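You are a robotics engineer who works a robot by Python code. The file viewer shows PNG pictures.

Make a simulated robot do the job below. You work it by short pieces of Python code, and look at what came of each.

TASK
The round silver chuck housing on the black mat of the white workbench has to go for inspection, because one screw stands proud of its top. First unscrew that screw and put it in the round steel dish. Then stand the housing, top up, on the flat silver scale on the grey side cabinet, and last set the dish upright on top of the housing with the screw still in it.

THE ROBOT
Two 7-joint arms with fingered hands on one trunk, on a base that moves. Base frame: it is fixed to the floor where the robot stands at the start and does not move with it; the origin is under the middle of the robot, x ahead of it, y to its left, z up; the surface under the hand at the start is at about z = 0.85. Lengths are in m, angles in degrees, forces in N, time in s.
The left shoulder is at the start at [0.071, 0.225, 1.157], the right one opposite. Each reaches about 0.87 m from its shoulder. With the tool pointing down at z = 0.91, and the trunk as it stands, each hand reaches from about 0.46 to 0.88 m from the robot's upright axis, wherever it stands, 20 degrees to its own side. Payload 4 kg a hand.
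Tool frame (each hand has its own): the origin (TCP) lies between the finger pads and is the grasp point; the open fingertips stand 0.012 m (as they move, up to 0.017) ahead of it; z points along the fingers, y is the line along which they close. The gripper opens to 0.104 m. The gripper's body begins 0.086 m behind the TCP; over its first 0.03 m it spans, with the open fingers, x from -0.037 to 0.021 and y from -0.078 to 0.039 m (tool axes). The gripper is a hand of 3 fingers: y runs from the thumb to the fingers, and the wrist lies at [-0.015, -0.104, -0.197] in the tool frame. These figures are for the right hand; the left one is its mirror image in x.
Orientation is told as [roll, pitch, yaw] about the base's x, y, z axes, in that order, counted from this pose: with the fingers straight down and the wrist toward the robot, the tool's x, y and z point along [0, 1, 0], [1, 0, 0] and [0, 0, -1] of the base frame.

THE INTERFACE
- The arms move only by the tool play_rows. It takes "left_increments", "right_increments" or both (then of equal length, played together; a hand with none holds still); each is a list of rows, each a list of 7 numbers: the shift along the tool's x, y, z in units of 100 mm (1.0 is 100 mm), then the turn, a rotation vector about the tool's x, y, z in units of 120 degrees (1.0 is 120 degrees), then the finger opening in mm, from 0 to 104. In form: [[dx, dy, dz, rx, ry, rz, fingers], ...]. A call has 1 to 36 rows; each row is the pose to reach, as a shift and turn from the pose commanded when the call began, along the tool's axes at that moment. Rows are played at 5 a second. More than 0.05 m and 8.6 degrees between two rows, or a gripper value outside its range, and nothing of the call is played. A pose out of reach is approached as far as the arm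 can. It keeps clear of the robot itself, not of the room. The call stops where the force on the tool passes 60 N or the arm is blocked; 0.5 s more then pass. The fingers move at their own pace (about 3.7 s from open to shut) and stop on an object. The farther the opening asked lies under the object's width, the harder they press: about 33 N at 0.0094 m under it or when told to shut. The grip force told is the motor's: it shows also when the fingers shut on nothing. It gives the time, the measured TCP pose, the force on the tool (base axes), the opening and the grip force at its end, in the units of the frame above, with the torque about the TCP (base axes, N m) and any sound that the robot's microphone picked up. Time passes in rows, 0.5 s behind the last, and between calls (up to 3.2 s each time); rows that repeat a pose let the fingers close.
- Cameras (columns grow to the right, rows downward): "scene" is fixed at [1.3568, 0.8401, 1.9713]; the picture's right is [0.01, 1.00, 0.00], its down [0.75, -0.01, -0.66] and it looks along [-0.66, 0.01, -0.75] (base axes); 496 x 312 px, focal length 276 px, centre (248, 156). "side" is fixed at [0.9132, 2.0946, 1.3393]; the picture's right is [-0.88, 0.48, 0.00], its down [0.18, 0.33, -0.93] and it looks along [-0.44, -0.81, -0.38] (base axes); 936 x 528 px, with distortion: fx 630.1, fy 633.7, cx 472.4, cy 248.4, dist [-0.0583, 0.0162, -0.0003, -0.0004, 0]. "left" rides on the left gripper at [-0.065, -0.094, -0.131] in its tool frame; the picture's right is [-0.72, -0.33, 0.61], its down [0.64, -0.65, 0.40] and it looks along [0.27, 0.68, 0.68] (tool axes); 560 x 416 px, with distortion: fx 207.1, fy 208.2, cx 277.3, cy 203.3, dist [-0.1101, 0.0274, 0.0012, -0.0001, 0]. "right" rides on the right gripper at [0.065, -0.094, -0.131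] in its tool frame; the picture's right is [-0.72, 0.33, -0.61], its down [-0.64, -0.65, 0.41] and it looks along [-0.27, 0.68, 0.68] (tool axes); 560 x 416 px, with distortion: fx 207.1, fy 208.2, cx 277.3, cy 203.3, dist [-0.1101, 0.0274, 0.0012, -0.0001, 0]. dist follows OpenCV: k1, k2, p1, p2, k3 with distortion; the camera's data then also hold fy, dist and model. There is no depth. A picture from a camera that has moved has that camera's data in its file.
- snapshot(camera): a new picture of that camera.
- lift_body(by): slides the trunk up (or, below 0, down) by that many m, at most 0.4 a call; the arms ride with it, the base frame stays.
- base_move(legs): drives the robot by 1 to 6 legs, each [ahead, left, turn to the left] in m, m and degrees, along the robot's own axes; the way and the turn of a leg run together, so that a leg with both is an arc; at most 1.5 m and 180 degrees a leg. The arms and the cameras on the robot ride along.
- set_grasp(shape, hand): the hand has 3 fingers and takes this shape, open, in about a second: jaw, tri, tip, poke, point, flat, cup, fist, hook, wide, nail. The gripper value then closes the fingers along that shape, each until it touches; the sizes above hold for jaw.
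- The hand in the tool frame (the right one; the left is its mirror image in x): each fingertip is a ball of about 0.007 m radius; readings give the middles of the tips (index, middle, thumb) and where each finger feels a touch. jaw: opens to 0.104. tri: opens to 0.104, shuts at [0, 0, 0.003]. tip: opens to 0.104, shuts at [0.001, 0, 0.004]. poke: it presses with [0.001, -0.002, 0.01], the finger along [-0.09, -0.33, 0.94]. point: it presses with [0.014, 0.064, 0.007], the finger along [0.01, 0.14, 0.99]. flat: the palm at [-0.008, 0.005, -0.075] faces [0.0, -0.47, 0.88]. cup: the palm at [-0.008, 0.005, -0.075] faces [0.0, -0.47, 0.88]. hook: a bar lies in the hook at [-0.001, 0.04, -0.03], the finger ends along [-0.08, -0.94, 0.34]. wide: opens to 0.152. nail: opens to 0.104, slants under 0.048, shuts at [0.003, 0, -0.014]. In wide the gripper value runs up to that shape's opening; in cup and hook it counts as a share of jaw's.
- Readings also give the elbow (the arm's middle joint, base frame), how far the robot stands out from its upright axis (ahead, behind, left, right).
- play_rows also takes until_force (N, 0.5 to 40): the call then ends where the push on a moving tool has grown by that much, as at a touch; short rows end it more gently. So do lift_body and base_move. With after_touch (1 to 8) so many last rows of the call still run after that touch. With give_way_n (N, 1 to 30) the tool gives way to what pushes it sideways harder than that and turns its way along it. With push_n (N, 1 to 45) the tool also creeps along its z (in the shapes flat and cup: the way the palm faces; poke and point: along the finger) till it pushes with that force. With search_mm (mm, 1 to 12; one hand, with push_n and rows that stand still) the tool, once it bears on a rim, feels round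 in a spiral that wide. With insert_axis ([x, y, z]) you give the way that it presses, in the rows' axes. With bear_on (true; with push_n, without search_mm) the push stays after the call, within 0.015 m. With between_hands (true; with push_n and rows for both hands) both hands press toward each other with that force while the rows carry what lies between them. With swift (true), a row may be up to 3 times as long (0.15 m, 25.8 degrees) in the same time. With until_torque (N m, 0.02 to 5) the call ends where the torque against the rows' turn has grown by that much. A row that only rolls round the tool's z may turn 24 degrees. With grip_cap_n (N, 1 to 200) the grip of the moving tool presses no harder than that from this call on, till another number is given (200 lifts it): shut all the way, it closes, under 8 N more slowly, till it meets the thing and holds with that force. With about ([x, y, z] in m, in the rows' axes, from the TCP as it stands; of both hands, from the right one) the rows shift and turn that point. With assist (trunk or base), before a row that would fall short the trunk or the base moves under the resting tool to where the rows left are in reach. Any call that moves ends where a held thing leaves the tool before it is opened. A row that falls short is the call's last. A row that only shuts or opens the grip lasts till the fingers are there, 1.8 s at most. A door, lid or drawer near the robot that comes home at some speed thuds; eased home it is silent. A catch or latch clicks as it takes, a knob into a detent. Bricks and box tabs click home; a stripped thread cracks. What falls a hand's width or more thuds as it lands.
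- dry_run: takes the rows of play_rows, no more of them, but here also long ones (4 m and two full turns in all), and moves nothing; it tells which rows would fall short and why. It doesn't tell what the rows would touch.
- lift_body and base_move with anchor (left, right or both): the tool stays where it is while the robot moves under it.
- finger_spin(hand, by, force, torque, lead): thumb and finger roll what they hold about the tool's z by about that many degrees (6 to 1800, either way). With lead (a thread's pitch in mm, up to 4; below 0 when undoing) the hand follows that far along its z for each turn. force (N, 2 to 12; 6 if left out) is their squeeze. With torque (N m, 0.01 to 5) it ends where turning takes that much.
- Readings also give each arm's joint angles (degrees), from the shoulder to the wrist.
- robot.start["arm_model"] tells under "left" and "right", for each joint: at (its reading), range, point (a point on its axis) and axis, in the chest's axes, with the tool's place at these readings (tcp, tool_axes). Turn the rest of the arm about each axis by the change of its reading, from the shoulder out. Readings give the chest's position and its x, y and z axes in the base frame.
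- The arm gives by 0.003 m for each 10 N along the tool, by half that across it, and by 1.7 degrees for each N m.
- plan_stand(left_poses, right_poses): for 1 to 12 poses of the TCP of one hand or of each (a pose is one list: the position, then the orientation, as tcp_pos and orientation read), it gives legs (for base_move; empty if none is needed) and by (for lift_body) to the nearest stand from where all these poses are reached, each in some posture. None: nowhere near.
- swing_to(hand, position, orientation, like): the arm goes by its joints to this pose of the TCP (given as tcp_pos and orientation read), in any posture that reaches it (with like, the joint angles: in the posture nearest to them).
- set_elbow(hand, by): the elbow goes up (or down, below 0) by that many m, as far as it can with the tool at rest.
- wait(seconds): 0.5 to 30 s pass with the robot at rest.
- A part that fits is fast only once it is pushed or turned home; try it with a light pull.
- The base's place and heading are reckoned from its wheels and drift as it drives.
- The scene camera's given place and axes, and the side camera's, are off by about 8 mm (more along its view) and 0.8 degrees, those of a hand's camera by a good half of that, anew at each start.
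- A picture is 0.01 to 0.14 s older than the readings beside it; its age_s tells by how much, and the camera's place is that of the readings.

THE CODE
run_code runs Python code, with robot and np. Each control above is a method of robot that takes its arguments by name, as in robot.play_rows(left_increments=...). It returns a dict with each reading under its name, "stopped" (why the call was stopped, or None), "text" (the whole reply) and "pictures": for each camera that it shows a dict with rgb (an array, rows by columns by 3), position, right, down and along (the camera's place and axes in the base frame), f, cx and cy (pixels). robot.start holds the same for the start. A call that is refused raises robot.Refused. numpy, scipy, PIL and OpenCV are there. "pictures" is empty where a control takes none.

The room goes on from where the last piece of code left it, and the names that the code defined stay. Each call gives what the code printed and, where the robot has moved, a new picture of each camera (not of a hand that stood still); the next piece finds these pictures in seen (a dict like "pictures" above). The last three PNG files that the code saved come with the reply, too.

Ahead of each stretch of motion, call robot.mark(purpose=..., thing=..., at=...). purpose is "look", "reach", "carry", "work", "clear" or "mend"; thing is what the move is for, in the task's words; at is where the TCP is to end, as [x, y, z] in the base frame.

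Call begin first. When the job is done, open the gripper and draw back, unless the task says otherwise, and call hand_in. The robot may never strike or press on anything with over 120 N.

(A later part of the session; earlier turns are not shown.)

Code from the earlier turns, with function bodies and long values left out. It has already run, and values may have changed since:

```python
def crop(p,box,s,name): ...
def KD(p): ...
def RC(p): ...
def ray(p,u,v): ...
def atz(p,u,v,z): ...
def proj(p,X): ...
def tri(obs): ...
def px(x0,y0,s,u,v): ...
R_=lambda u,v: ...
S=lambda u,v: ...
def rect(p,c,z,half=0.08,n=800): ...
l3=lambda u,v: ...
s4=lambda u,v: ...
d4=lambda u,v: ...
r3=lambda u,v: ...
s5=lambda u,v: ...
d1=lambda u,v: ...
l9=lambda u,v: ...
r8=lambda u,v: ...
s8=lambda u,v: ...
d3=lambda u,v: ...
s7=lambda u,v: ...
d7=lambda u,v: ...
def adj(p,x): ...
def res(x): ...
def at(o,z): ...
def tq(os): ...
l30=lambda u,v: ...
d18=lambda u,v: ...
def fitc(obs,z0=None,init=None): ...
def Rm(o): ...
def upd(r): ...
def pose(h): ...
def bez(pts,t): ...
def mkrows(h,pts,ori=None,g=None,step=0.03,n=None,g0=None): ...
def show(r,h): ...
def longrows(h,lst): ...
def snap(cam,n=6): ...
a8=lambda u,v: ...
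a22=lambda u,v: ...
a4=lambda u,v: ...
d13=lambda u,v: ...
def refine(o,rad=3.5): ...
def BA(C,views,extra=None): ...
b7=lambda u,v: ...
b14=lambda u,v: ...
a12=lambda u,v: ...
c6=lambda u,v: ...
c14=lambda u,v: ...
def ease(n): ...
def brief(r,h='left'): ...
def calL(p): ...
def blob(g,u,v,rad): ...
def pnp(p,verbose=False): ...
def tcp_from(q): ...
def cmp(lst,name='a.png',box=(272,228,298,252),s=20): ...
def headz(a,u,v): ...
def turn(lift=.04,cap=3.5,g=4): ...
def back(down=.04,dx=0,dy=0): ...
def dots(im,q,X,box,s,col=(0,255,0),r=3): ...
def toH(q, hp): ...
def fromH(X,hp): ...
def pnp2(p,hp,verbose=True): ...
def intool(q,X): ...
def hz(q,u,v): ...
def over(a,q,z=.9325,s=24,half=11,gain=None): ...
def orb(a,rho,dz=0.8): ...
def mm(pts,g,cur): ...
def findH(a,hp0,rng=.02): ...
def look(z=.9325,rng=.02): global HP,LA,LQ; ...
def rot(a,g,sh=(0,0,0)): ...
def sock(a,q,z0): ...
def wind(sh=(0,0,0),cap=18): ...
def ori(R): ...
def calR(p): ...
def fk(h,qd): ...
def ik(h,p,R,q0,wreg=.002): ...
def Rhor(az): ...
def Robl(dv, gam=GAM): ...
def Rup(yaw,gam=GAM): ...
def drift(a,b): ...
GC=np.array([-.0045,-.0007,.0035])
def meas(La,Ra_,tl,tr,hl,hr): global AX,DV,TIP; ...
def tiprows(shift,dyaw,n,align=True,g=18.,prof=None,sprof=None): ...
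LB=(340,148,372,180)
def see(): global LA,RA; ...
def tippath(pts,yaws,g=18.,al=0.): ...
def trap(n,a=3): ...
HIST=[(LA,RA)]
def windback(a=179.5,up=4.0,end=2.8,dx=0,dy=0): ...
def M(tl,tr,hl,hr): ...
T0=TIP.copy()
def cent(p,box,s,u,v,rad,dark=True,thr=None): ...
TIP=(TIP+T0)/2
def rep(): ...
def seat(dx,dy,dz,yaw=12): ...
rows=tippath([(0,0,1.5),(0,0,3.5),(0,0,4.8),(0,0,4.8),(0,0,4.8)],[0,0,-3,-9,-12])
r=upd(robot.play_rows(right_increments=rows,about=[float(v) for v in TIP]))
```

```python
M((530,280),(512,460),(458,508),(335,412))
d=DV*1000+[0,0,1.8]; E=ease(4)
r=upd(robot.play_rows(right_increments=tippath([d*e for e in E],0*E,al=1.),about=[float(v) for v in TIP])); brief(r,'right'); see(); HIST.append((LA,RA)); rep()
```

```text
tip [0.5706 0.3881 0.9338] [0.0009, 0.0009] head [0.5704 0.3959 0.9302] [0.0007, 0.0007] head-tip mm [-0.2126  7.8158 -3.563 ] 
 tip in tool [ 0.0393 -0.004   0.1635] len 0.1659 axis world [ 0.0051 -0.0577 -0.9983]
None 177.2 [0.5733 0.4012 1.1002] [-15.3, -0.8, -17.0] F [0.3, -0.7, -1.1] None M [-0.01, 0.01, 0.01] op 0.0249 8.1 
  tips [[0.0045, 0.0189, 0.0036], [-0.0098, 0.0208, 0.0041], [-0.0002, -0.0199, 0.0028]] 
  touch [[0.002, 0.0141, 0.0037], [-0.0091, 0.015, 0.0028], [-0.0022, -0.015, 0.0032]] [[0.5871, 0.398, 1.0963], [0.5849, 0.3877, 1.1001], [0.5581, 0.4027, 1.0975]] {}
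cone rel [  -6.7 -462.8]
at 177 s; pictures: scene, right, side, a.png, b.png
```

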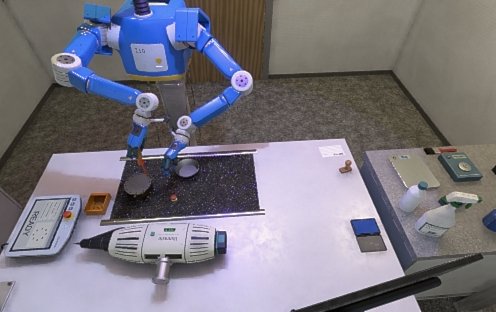

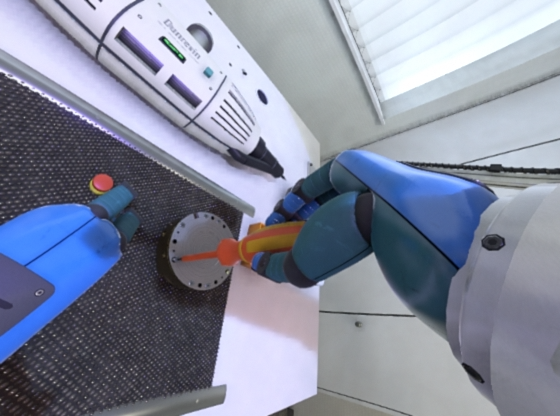

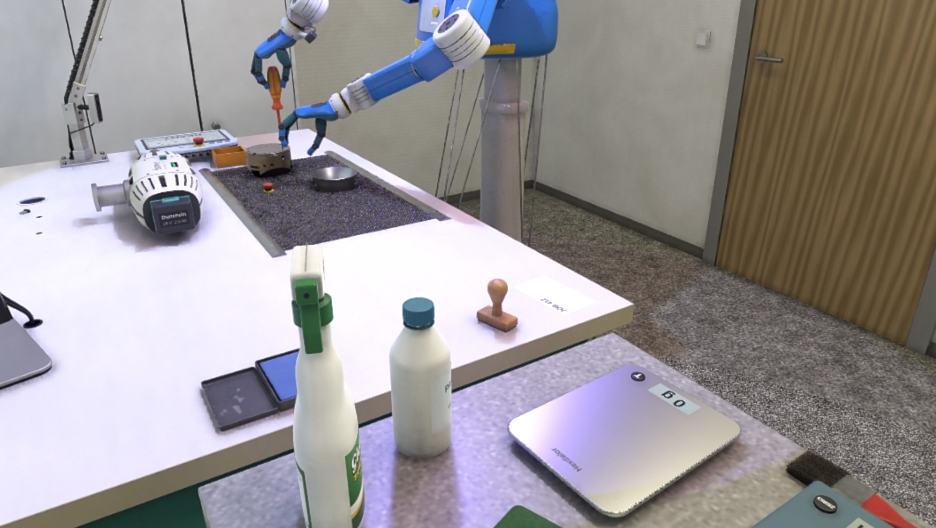

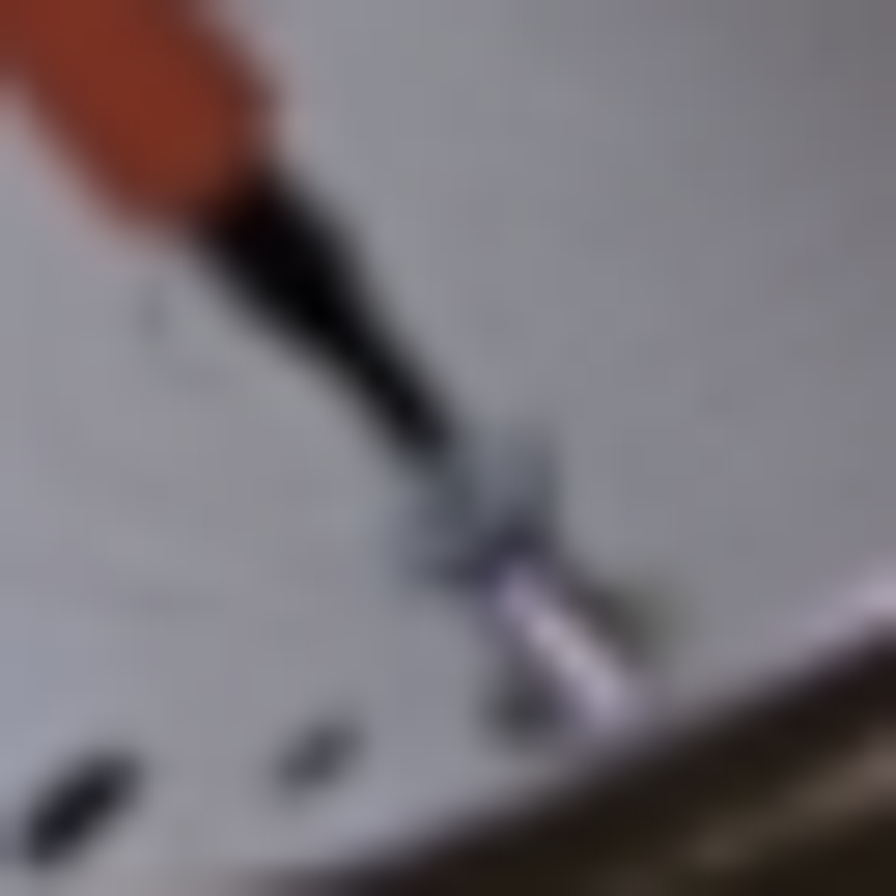

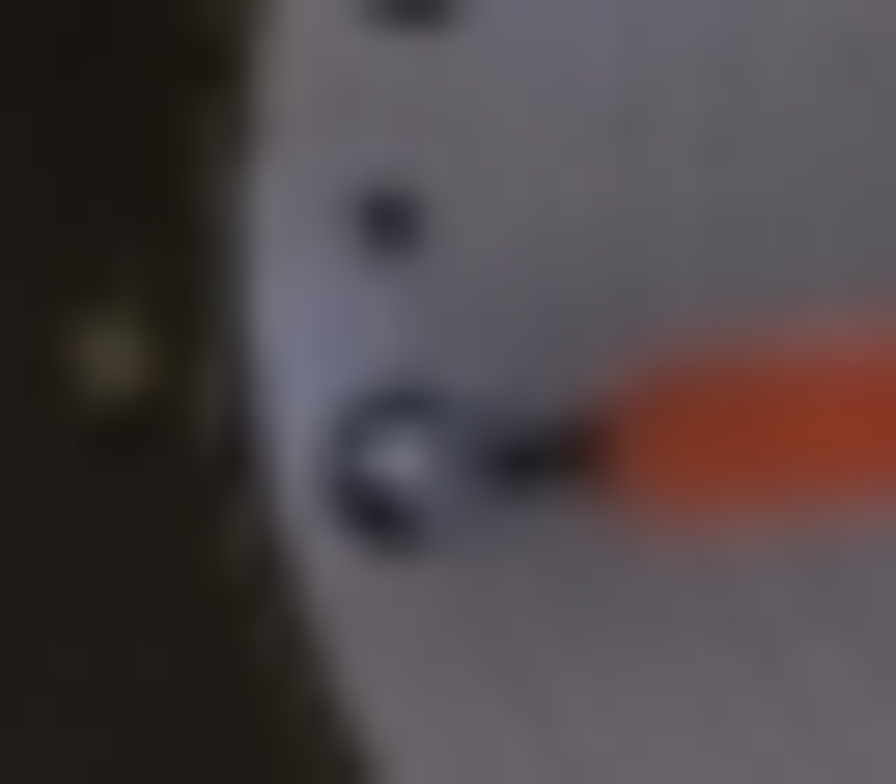

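```python
M((428,450),(512,462),(460,508),(495,463))
def seat(dx,dy,dz):
    n=int(np.ceil(dz/0.9))
    rows=tippath([(dx,dy,-.2)]+[(dx,dy,-dz*(i+1)/n) for i in range(n)],[0]*(n+1))
    r=upd(robot.play_rows(right_increments=rows,about=[float(v) for v in TIP],until_force=1.6)); brief(r,'right'); see(); HIST.append((LA,RA)); rep()
seat(DV[0]*1000,DV[1]*1000,-DV[2]*1000+2.2)
```

```text
tip [0.5696 0.3959 0.9332] [0.0007, 0.0007] head [0.5699 0.3959 0.9305] [0.0003, 0.0003] head-tip mm [ 0.3138 -0.063  -2.6619] 
 tip in tool [ 0.0393 -0.0043  0.1629] len 0.1653 axis world [-0.0069  0.0032 -1.    ]
stopped in row 7 (right hand): the force on the tool changed by as much as was asked; the commanded pose now lies on the row's line, as far along as the tool got 179.1 [0.5754 0.4027 1.0982] [-15.3, -0.8, -17.0] F [-0.8, -0.5, -1.2] None M [0.0, -0.02, 0.0] op 0.0243 7.7 
  tips [[0.0059, 0.0177, 0.0045], [-0.0114, 0.021, 0.0043], [-0.0002, -0.0199, 0.0028]] 
  touch [[0.0026, 0.0145, 0.0042], [-0.0107, 0.0161, 0.0025], [-0.0013, -0.0144, 0.0035]] [[0.5897, 0.3998, 1.0937], [0.5876, 0.3875, 1.0988], [0.561, 0.4048, 1.095]] {}
cone rel [  -2.2 -421. ]
at 179 s; pictures: scene, side, a.png, b.png
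```

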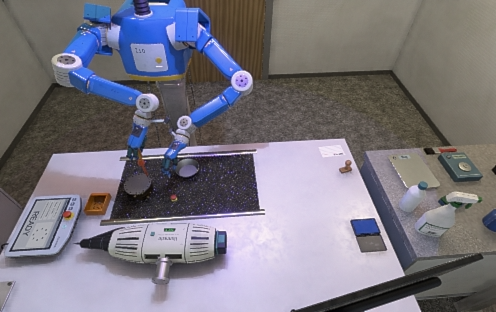

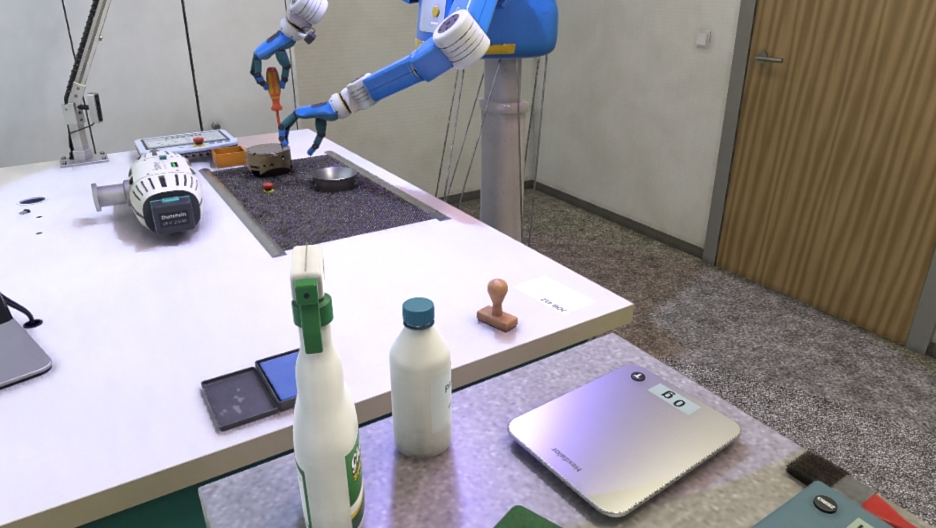

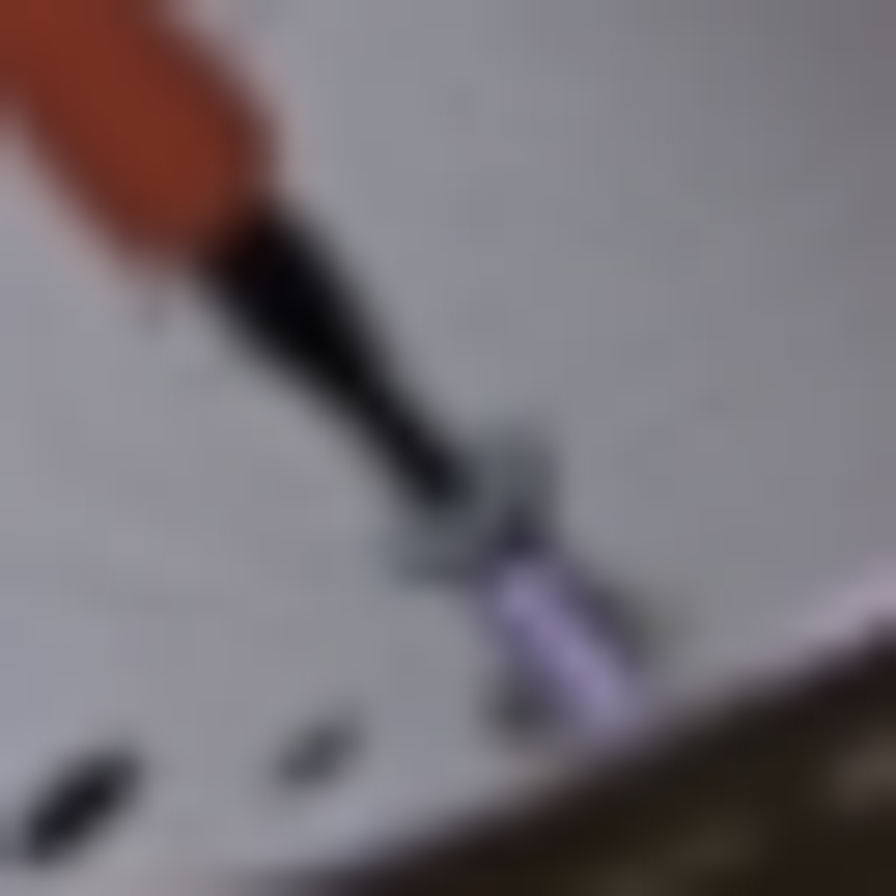

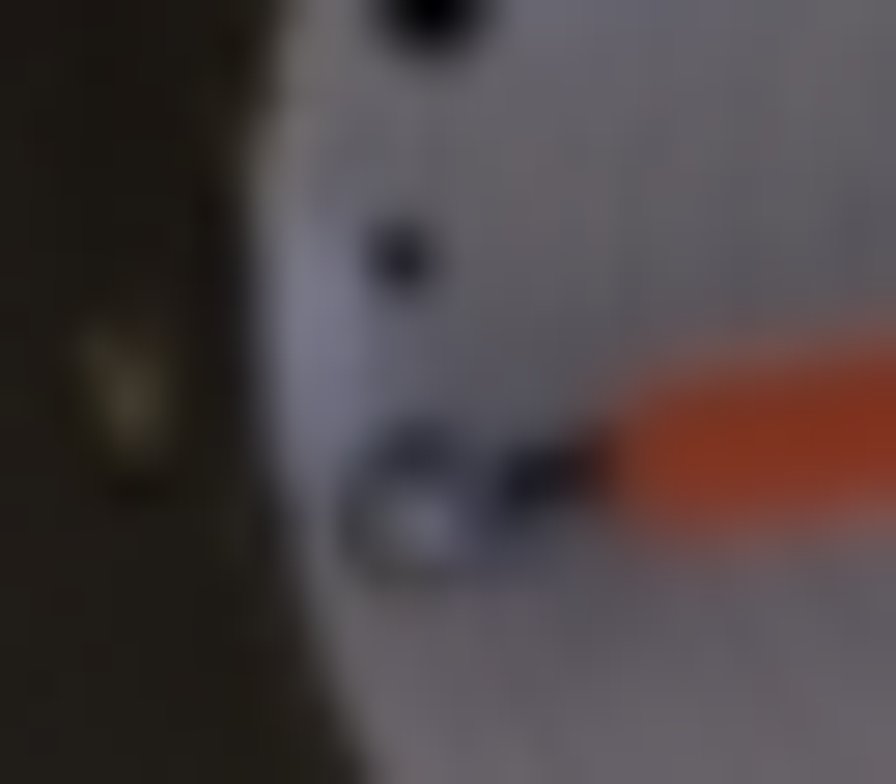

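```python
M((440,497),(515,478),(460,504),(510,505))
dx,dy=DV[0]*900,DV[1]*900
rows=tippath([(dx,dy,0.2),(dx,dy,-0.3),(dx,dy,-1.2),(dx,dy,-2.0),(dx,dy,-2.8)],[0,0,0,0,0])
r=upd(robot.play_rows(right_increments=rows,about=[float(v) for v in TIP],until_force=1.6)); brief(r,'right'); see(); HIST.append((LA,RA)); rep()
```

```text
tip [0.5718 0.3956 0.9304] [0.0006, 0.0006] head [0.5706 0.3955 0.9303] [0.0004, 0.0004] head-tip mm [-1.1731 -0.0716 -0.134 ] 
 tip in tool [ 0.0387 -0.0045  0.1637] len 0.1659 axis world [-0.0099 -0.001  -1.    ]
stopped in row 4 (right hand): the force on the tool changed by as much as was asked; the commanded pose now lies on the row's line, as far along as the tool got 180.5 [0.573  0.4008 1.0977] [-15.3, -0.8, -17.0] F [-0.3, 0.0, -0.7] None M [0.0, 0.01, -0.02] op 0.0249 8.2 
  tips [[0.0059, 0.0177, 0.0045], [-0.0114, 0.021, 0.0043], [-0.0002, -0.0199, 0.0028]] 
  touch [[0.0025, 0.0141, 0.004], [-0.0095, 0.0161, 0.0027], [-0.0028, -0.015, 0.0029]] [[0.5869, 0.398, 1.0934], [0.5855, 0.3866, 1.0978], [0.5577, 0.4019, 1.0954]] {}
cone rel [  30.1 -423.1]
at 180 s; pictures: scene, side, a.png, b.png
```

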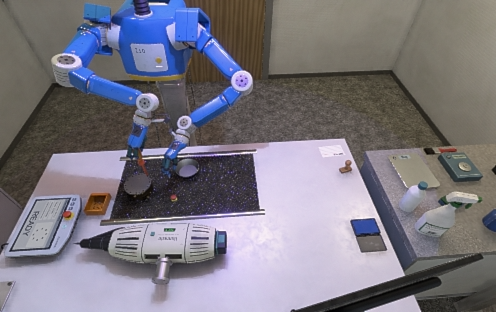

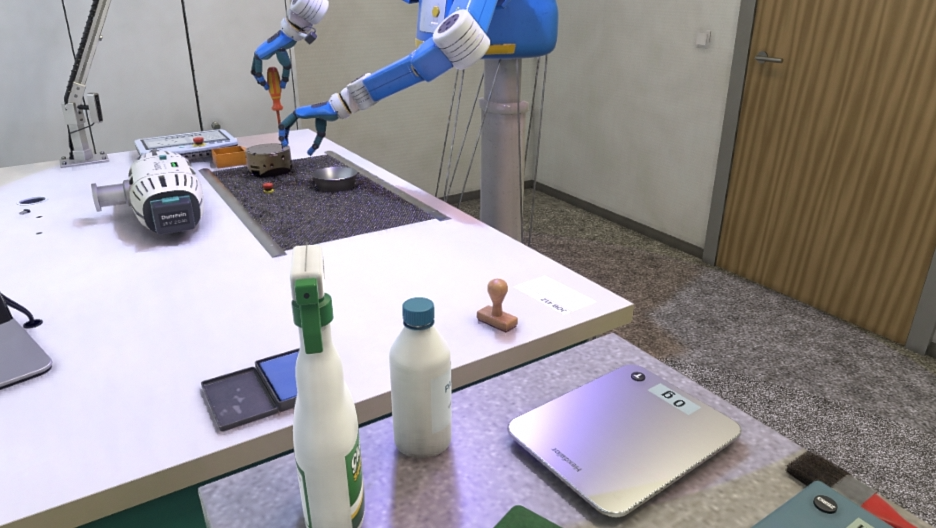

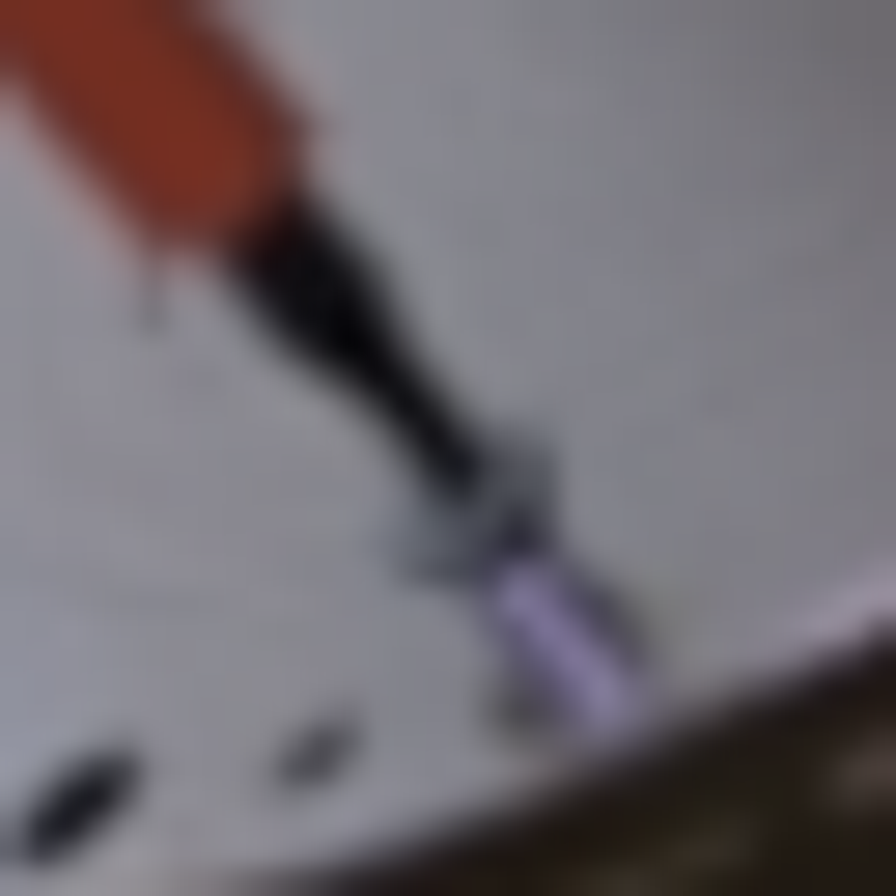

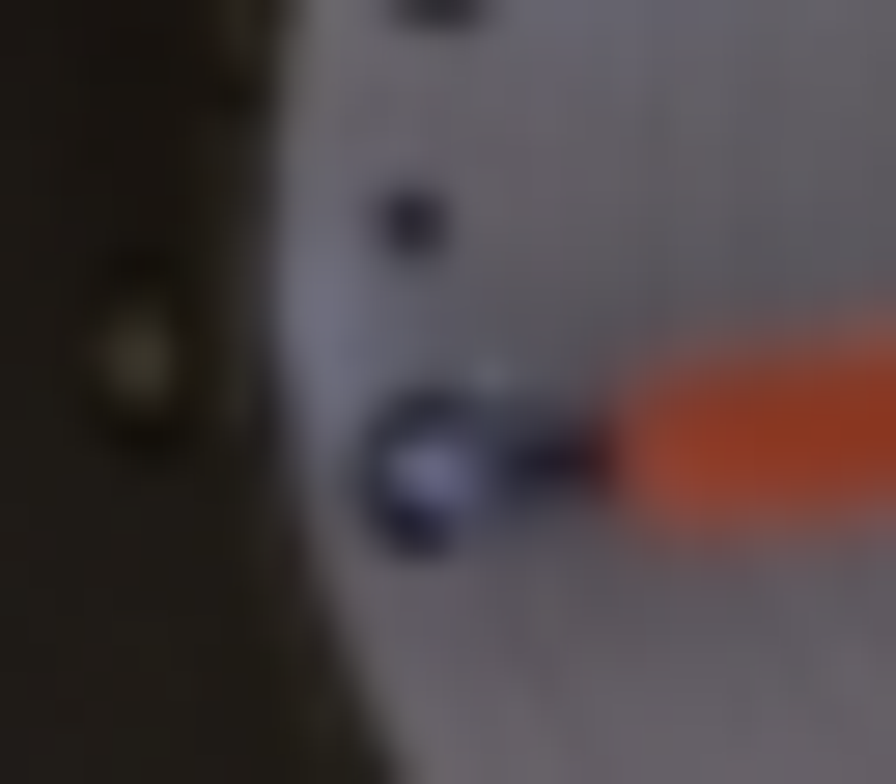

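```python
def turn(a,n,dz0,dz1,dx=0,dy=0):
    E=trap(n); pts=[(dx*min(1,(i+1)/3),dy*min(1,(i+1)/3),-dz0*min(1,(i+1)/3)-(dz1-dz0)*min(1,e*a/70)) for i,e in enumerate(E)]
    r=upd(robot.play_rows(right_increments=tippath(pts,a*E),about=[float(v) for v in TIP])); brief(r,'right'); see(); HIST.append((LA,RA)); rep()
turn(70,12,1.1,1.7,0,0.2)
```

```text
None 183.3 [0.5659 0.4026 1.0973] [-15.4, -0.9, 53.0] F [1.1, 0.3, -0.1] None M [0.0, -0.01, -0.05] op 0.0266 7.7 
  tips [[0.0059, 0.0177, 0.0045], [-0.0102, 0.0215, 0.0034], [-0.0011, -0.0201, 0.0025]] 
  touch [[0.0031, 0.0147, 0.0042], [-0.0088, 0.0153, 0.0031], [-0.0031, -0.0152, 0.0026]] [[0.5733, 0.4155, 1.0927], [0.5825, 0.4092, 1.0969], [0.5597, 0.3883, 1.0954]] {}
cone rel [  22.8 -395. ]
at 183 s; pictures: scene, right, side, a.png, b.png
```

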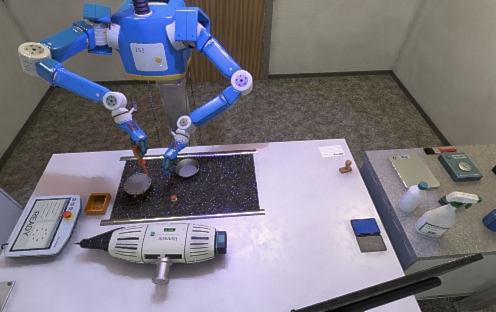

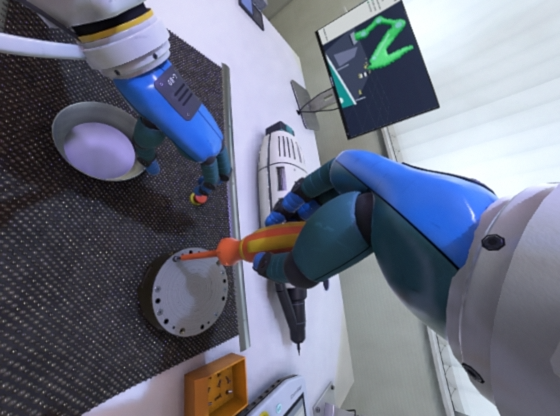

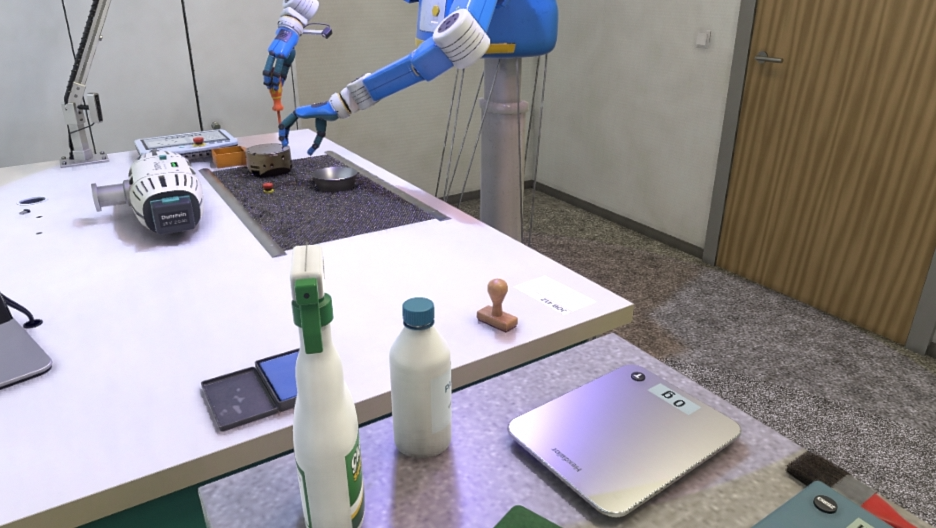

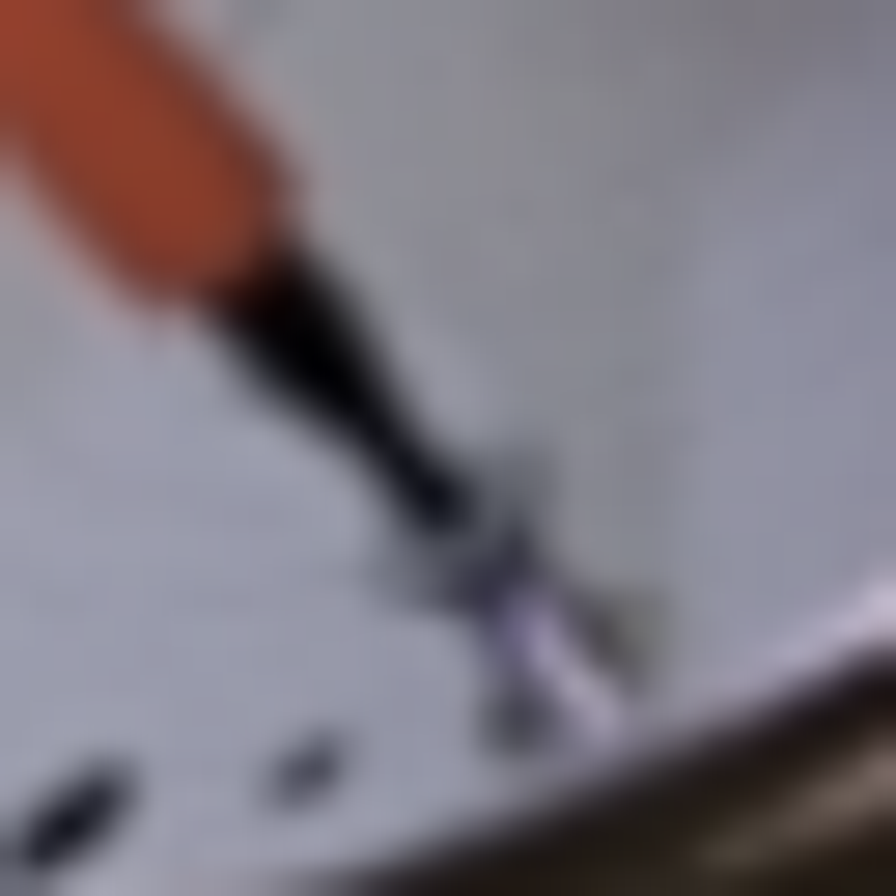

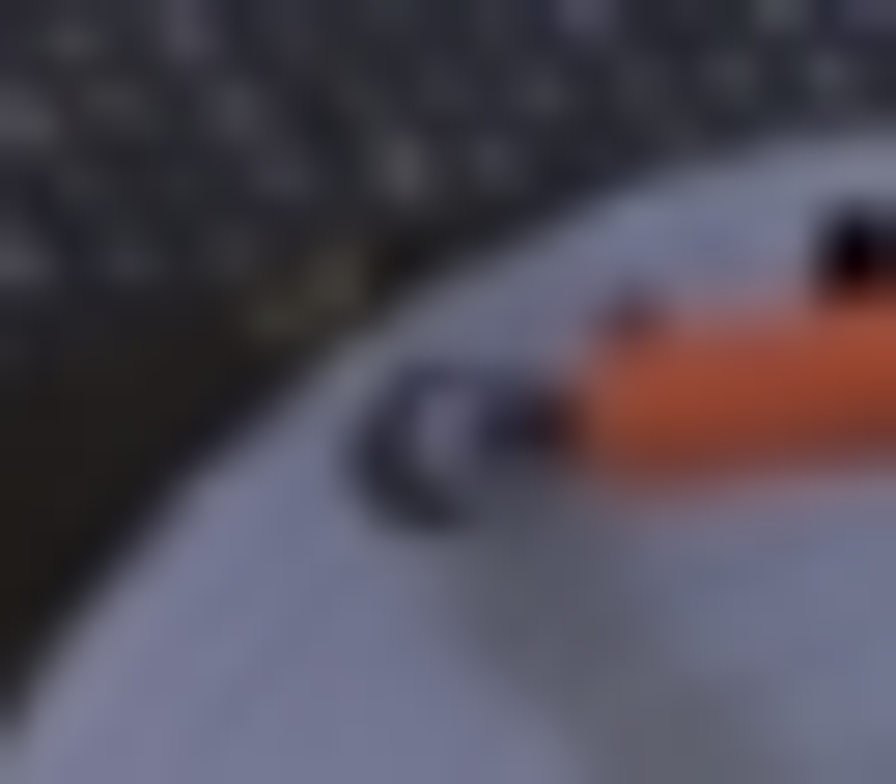

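```python
turn(115,18,.7,.8)
```

```text
None 187.4 [0.5654 0.3927 1.0952] [-15.4, -0.8, 167.7] F [0.9, -0.1, 0.2] None M [0.03, 0.01, -0.04] op 0.0265 8.0 
  tips [[0.0059, 0.0177, 0.0045], [-0.0102, 0.0215, 0.0034], [-0.0001, -0.0194, 0.0019]] 
  touch [[0.0038, 0.0143, 0.0047], [-0.0098, 0.016, 0.0028], [-0.0022, -0.0151, 0.003]] [[0.5508, 0.3934, 1.0899], [0.5519, 0.4061, 1.0953], [0.5807, 0.3923, 1.0927]] {}
cone rel [  34.7 -367.2]
at 187 s; pictures: scene, right, side, a.png, b.png
```

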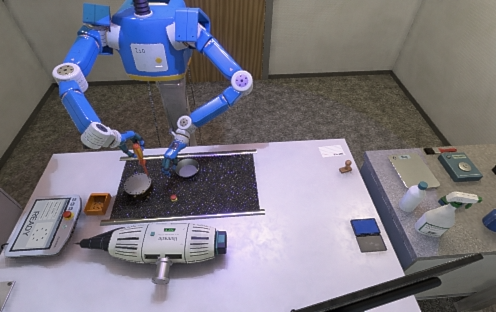

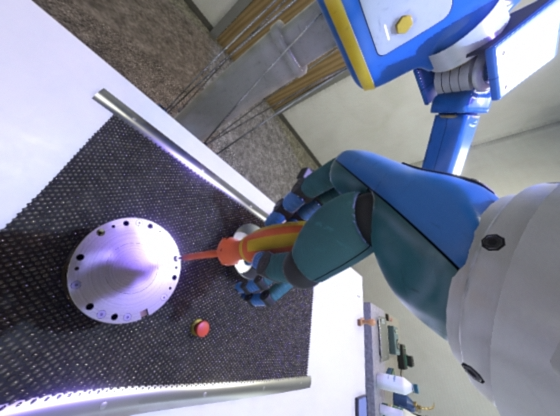

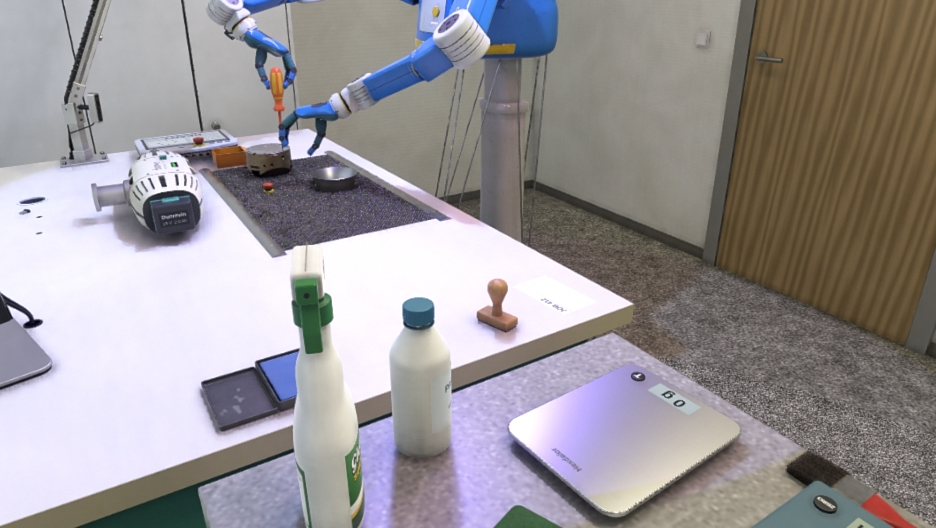

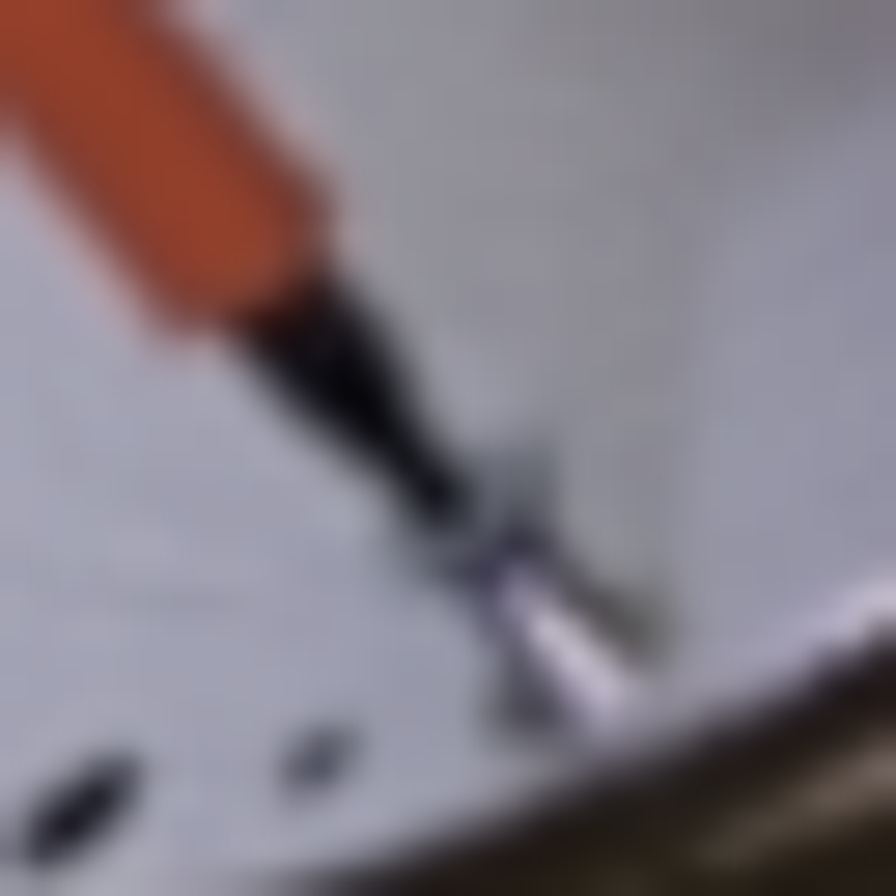

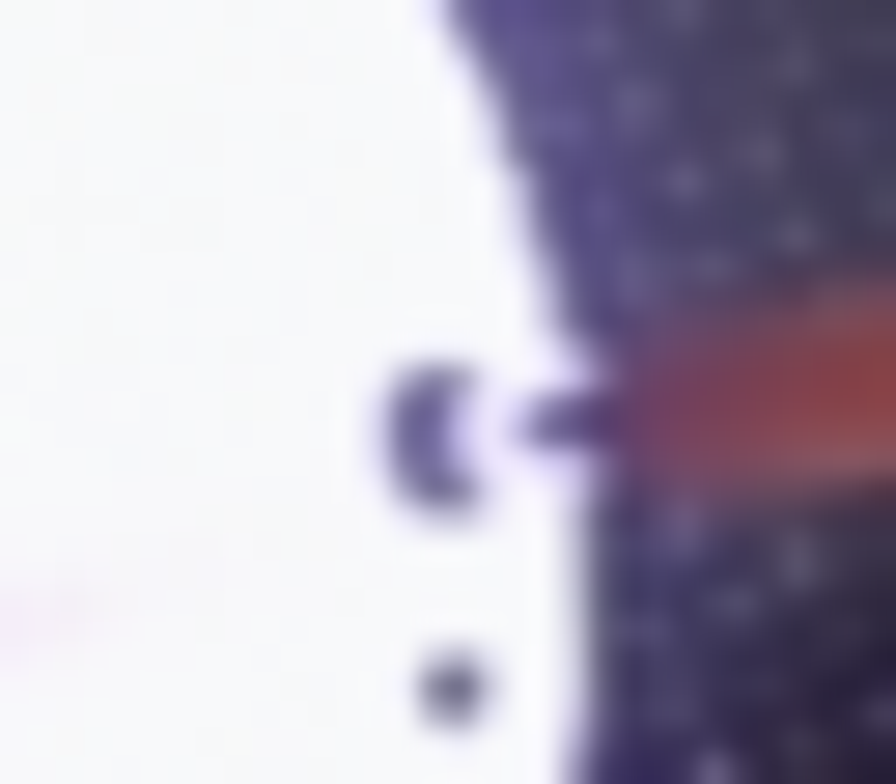

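```python
def windback(a=179.5,up=5.5,end=5.0,dx=0,dy=0):
    E=trap(24); pts=[(0,0,1.8),(0,0,up-1),(0,0,up)]+[(dx*e,dy*e,up+(end-up)*max(0,(e-.85)/.15)) for e in E]
    rows=tippath(pts,np.r_[0,0,0,-a*E])
    r=upd(robot.play_rows(right_increments=rows,about=[float(v) for v in TIP])); brief(r,'right'); print(r['right_joint angles']); see(); HIST.append((LA,RA)); rep()
windback(185,5.8,5.6)
```

```text
None 193.1 [0.5737 0.4031 1.1019] [-15.4, -0.8, -17.3] F [-0.3, 0.3, -1.2] None M [-0.01, 0.0, 0.02] op 0.0247 8.3 
  tips [[0.0059, 0.0177, 0.0045], [-0.0102, 0.0215, 0.0034], [-0.0001, -0.0202, 0.0027]] 
  touch [[0.0034, 0.0133, 0.0039], [-0.0094, 0.0163, 0.0031], [-0.0032, -0.0149, 0.0029]] [[0.5871, 0.4013, 1.0974], [0.5863, 0.3888, 1.1016], [0.5584, 0.4038, 1.0997]] {}
[92.7, 21.6, -92.8, 84.9, 60.3, -91.1, 98.1]
cone rel [ -17.5 -525.6]
at 193 s; pictures: scene, right, side, a.png, b.png
```

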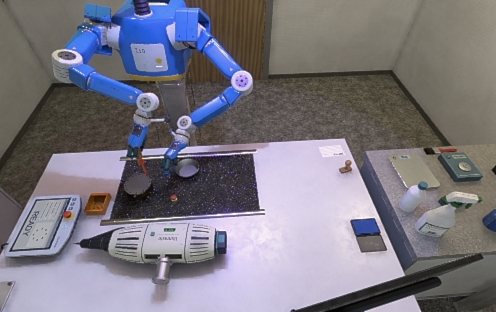

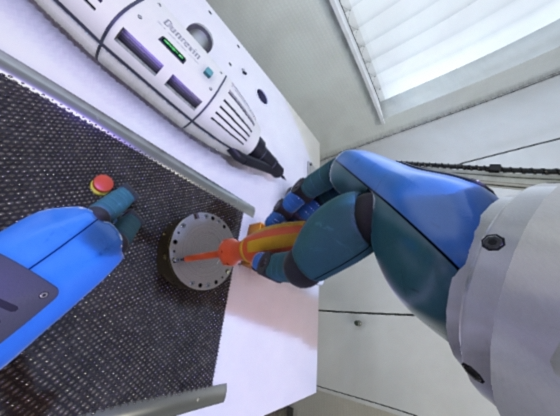

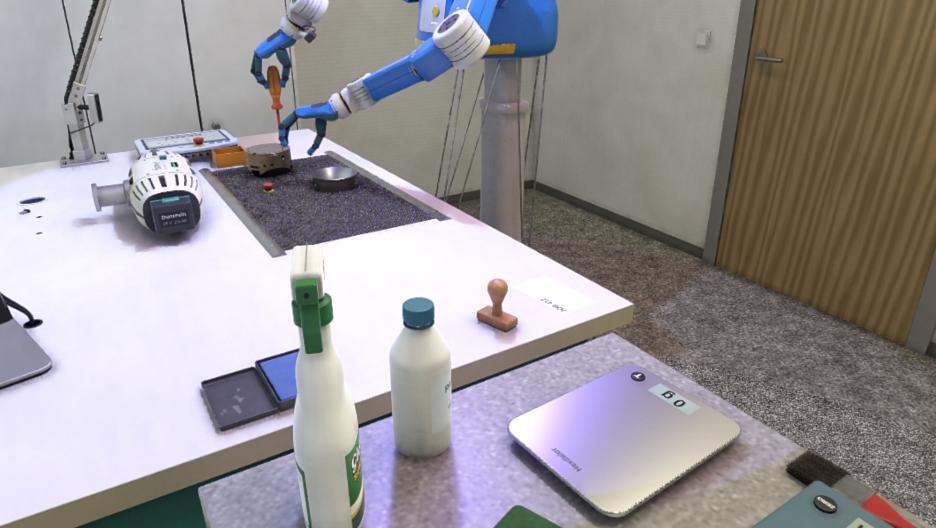

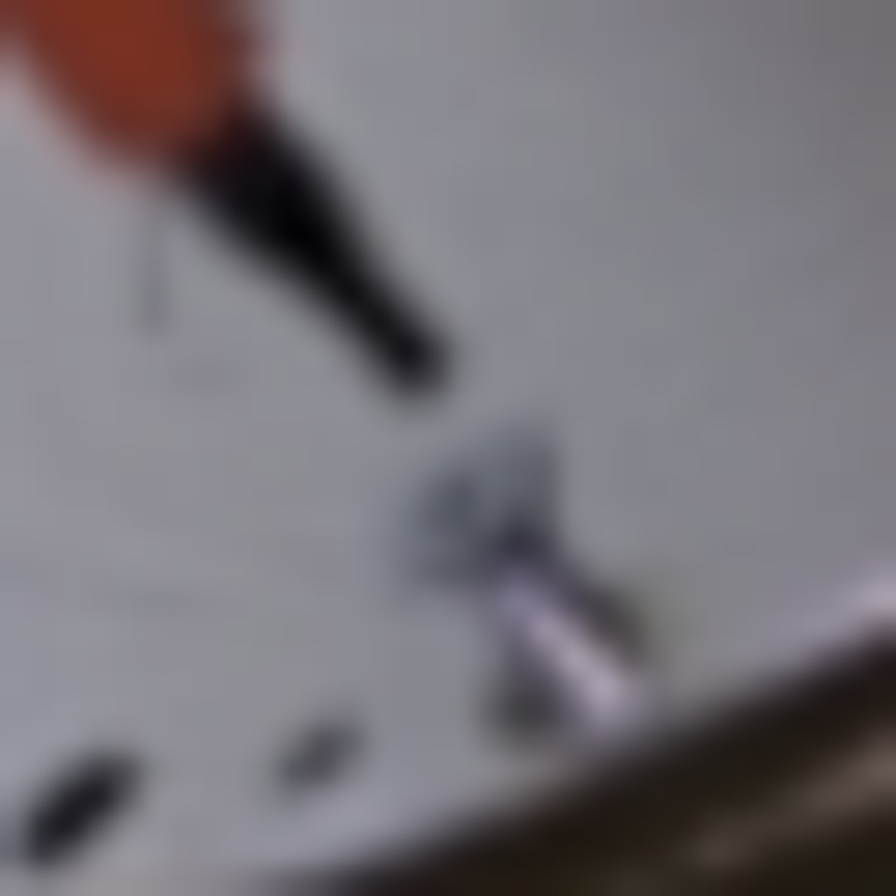

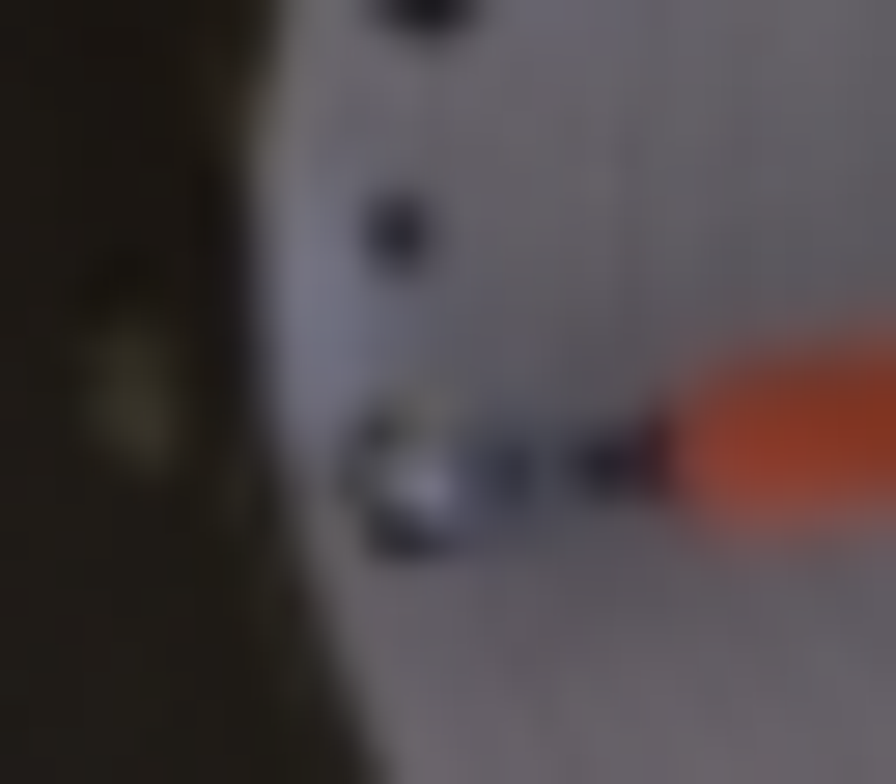

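```python
REF=LA
M((422,378),(575,467),(458,510),(510,472))
d=DV*1000+[-0.4,0,1.0]; E=ease(4)
r=upd(robot.play_rows(right_increments=tippath([d*e for e in E],0*E,al=1.),about=[float(v) for v in TIP])); brief(r,'right'); see(); HIST.append((LA,RA)); rep()
```

```text
tip [0.5717 0.3947 0.9339] [0.002, 0.002] head [0.5715 0.3963 0.9295] [0.0014, 0.0014] head-tip mm [-0.2322  1.6476 -4.4131] 
 tip in tool [ 0.0367 -0.0026  0.1634] len 0.1651 axis world [-0.0028 -0.0165 -0.9999]
None 194.2 [0.5737 0.4015 1.0982] [-14.8, -0.5, -17.1] F [-0.2, -0.1, 0.1] None M [0.02, 0.04, 0.02] op 0.0247 7.5 
  tips [[0.0059, 0.0177, 0.0045], [-0.0102, 0.0215, 0.0034], [-0.0001, -0.0202, 0.0027]] 
  touch [[0.0033, 0.0142, 0.0043], [-0.0092, 0.016, 0.0027], [-0.0028, -0.0145, 0.0031]] [[0.5879, 0.3993, 1.0933], [0.5862, 0.3876, 1.0981], [0.5588, 0.4024, 1.0958]] {}
cone rel [  42.8 -455.3]
at 194 s; pictures: scene, right, side, a.png, b.png
```

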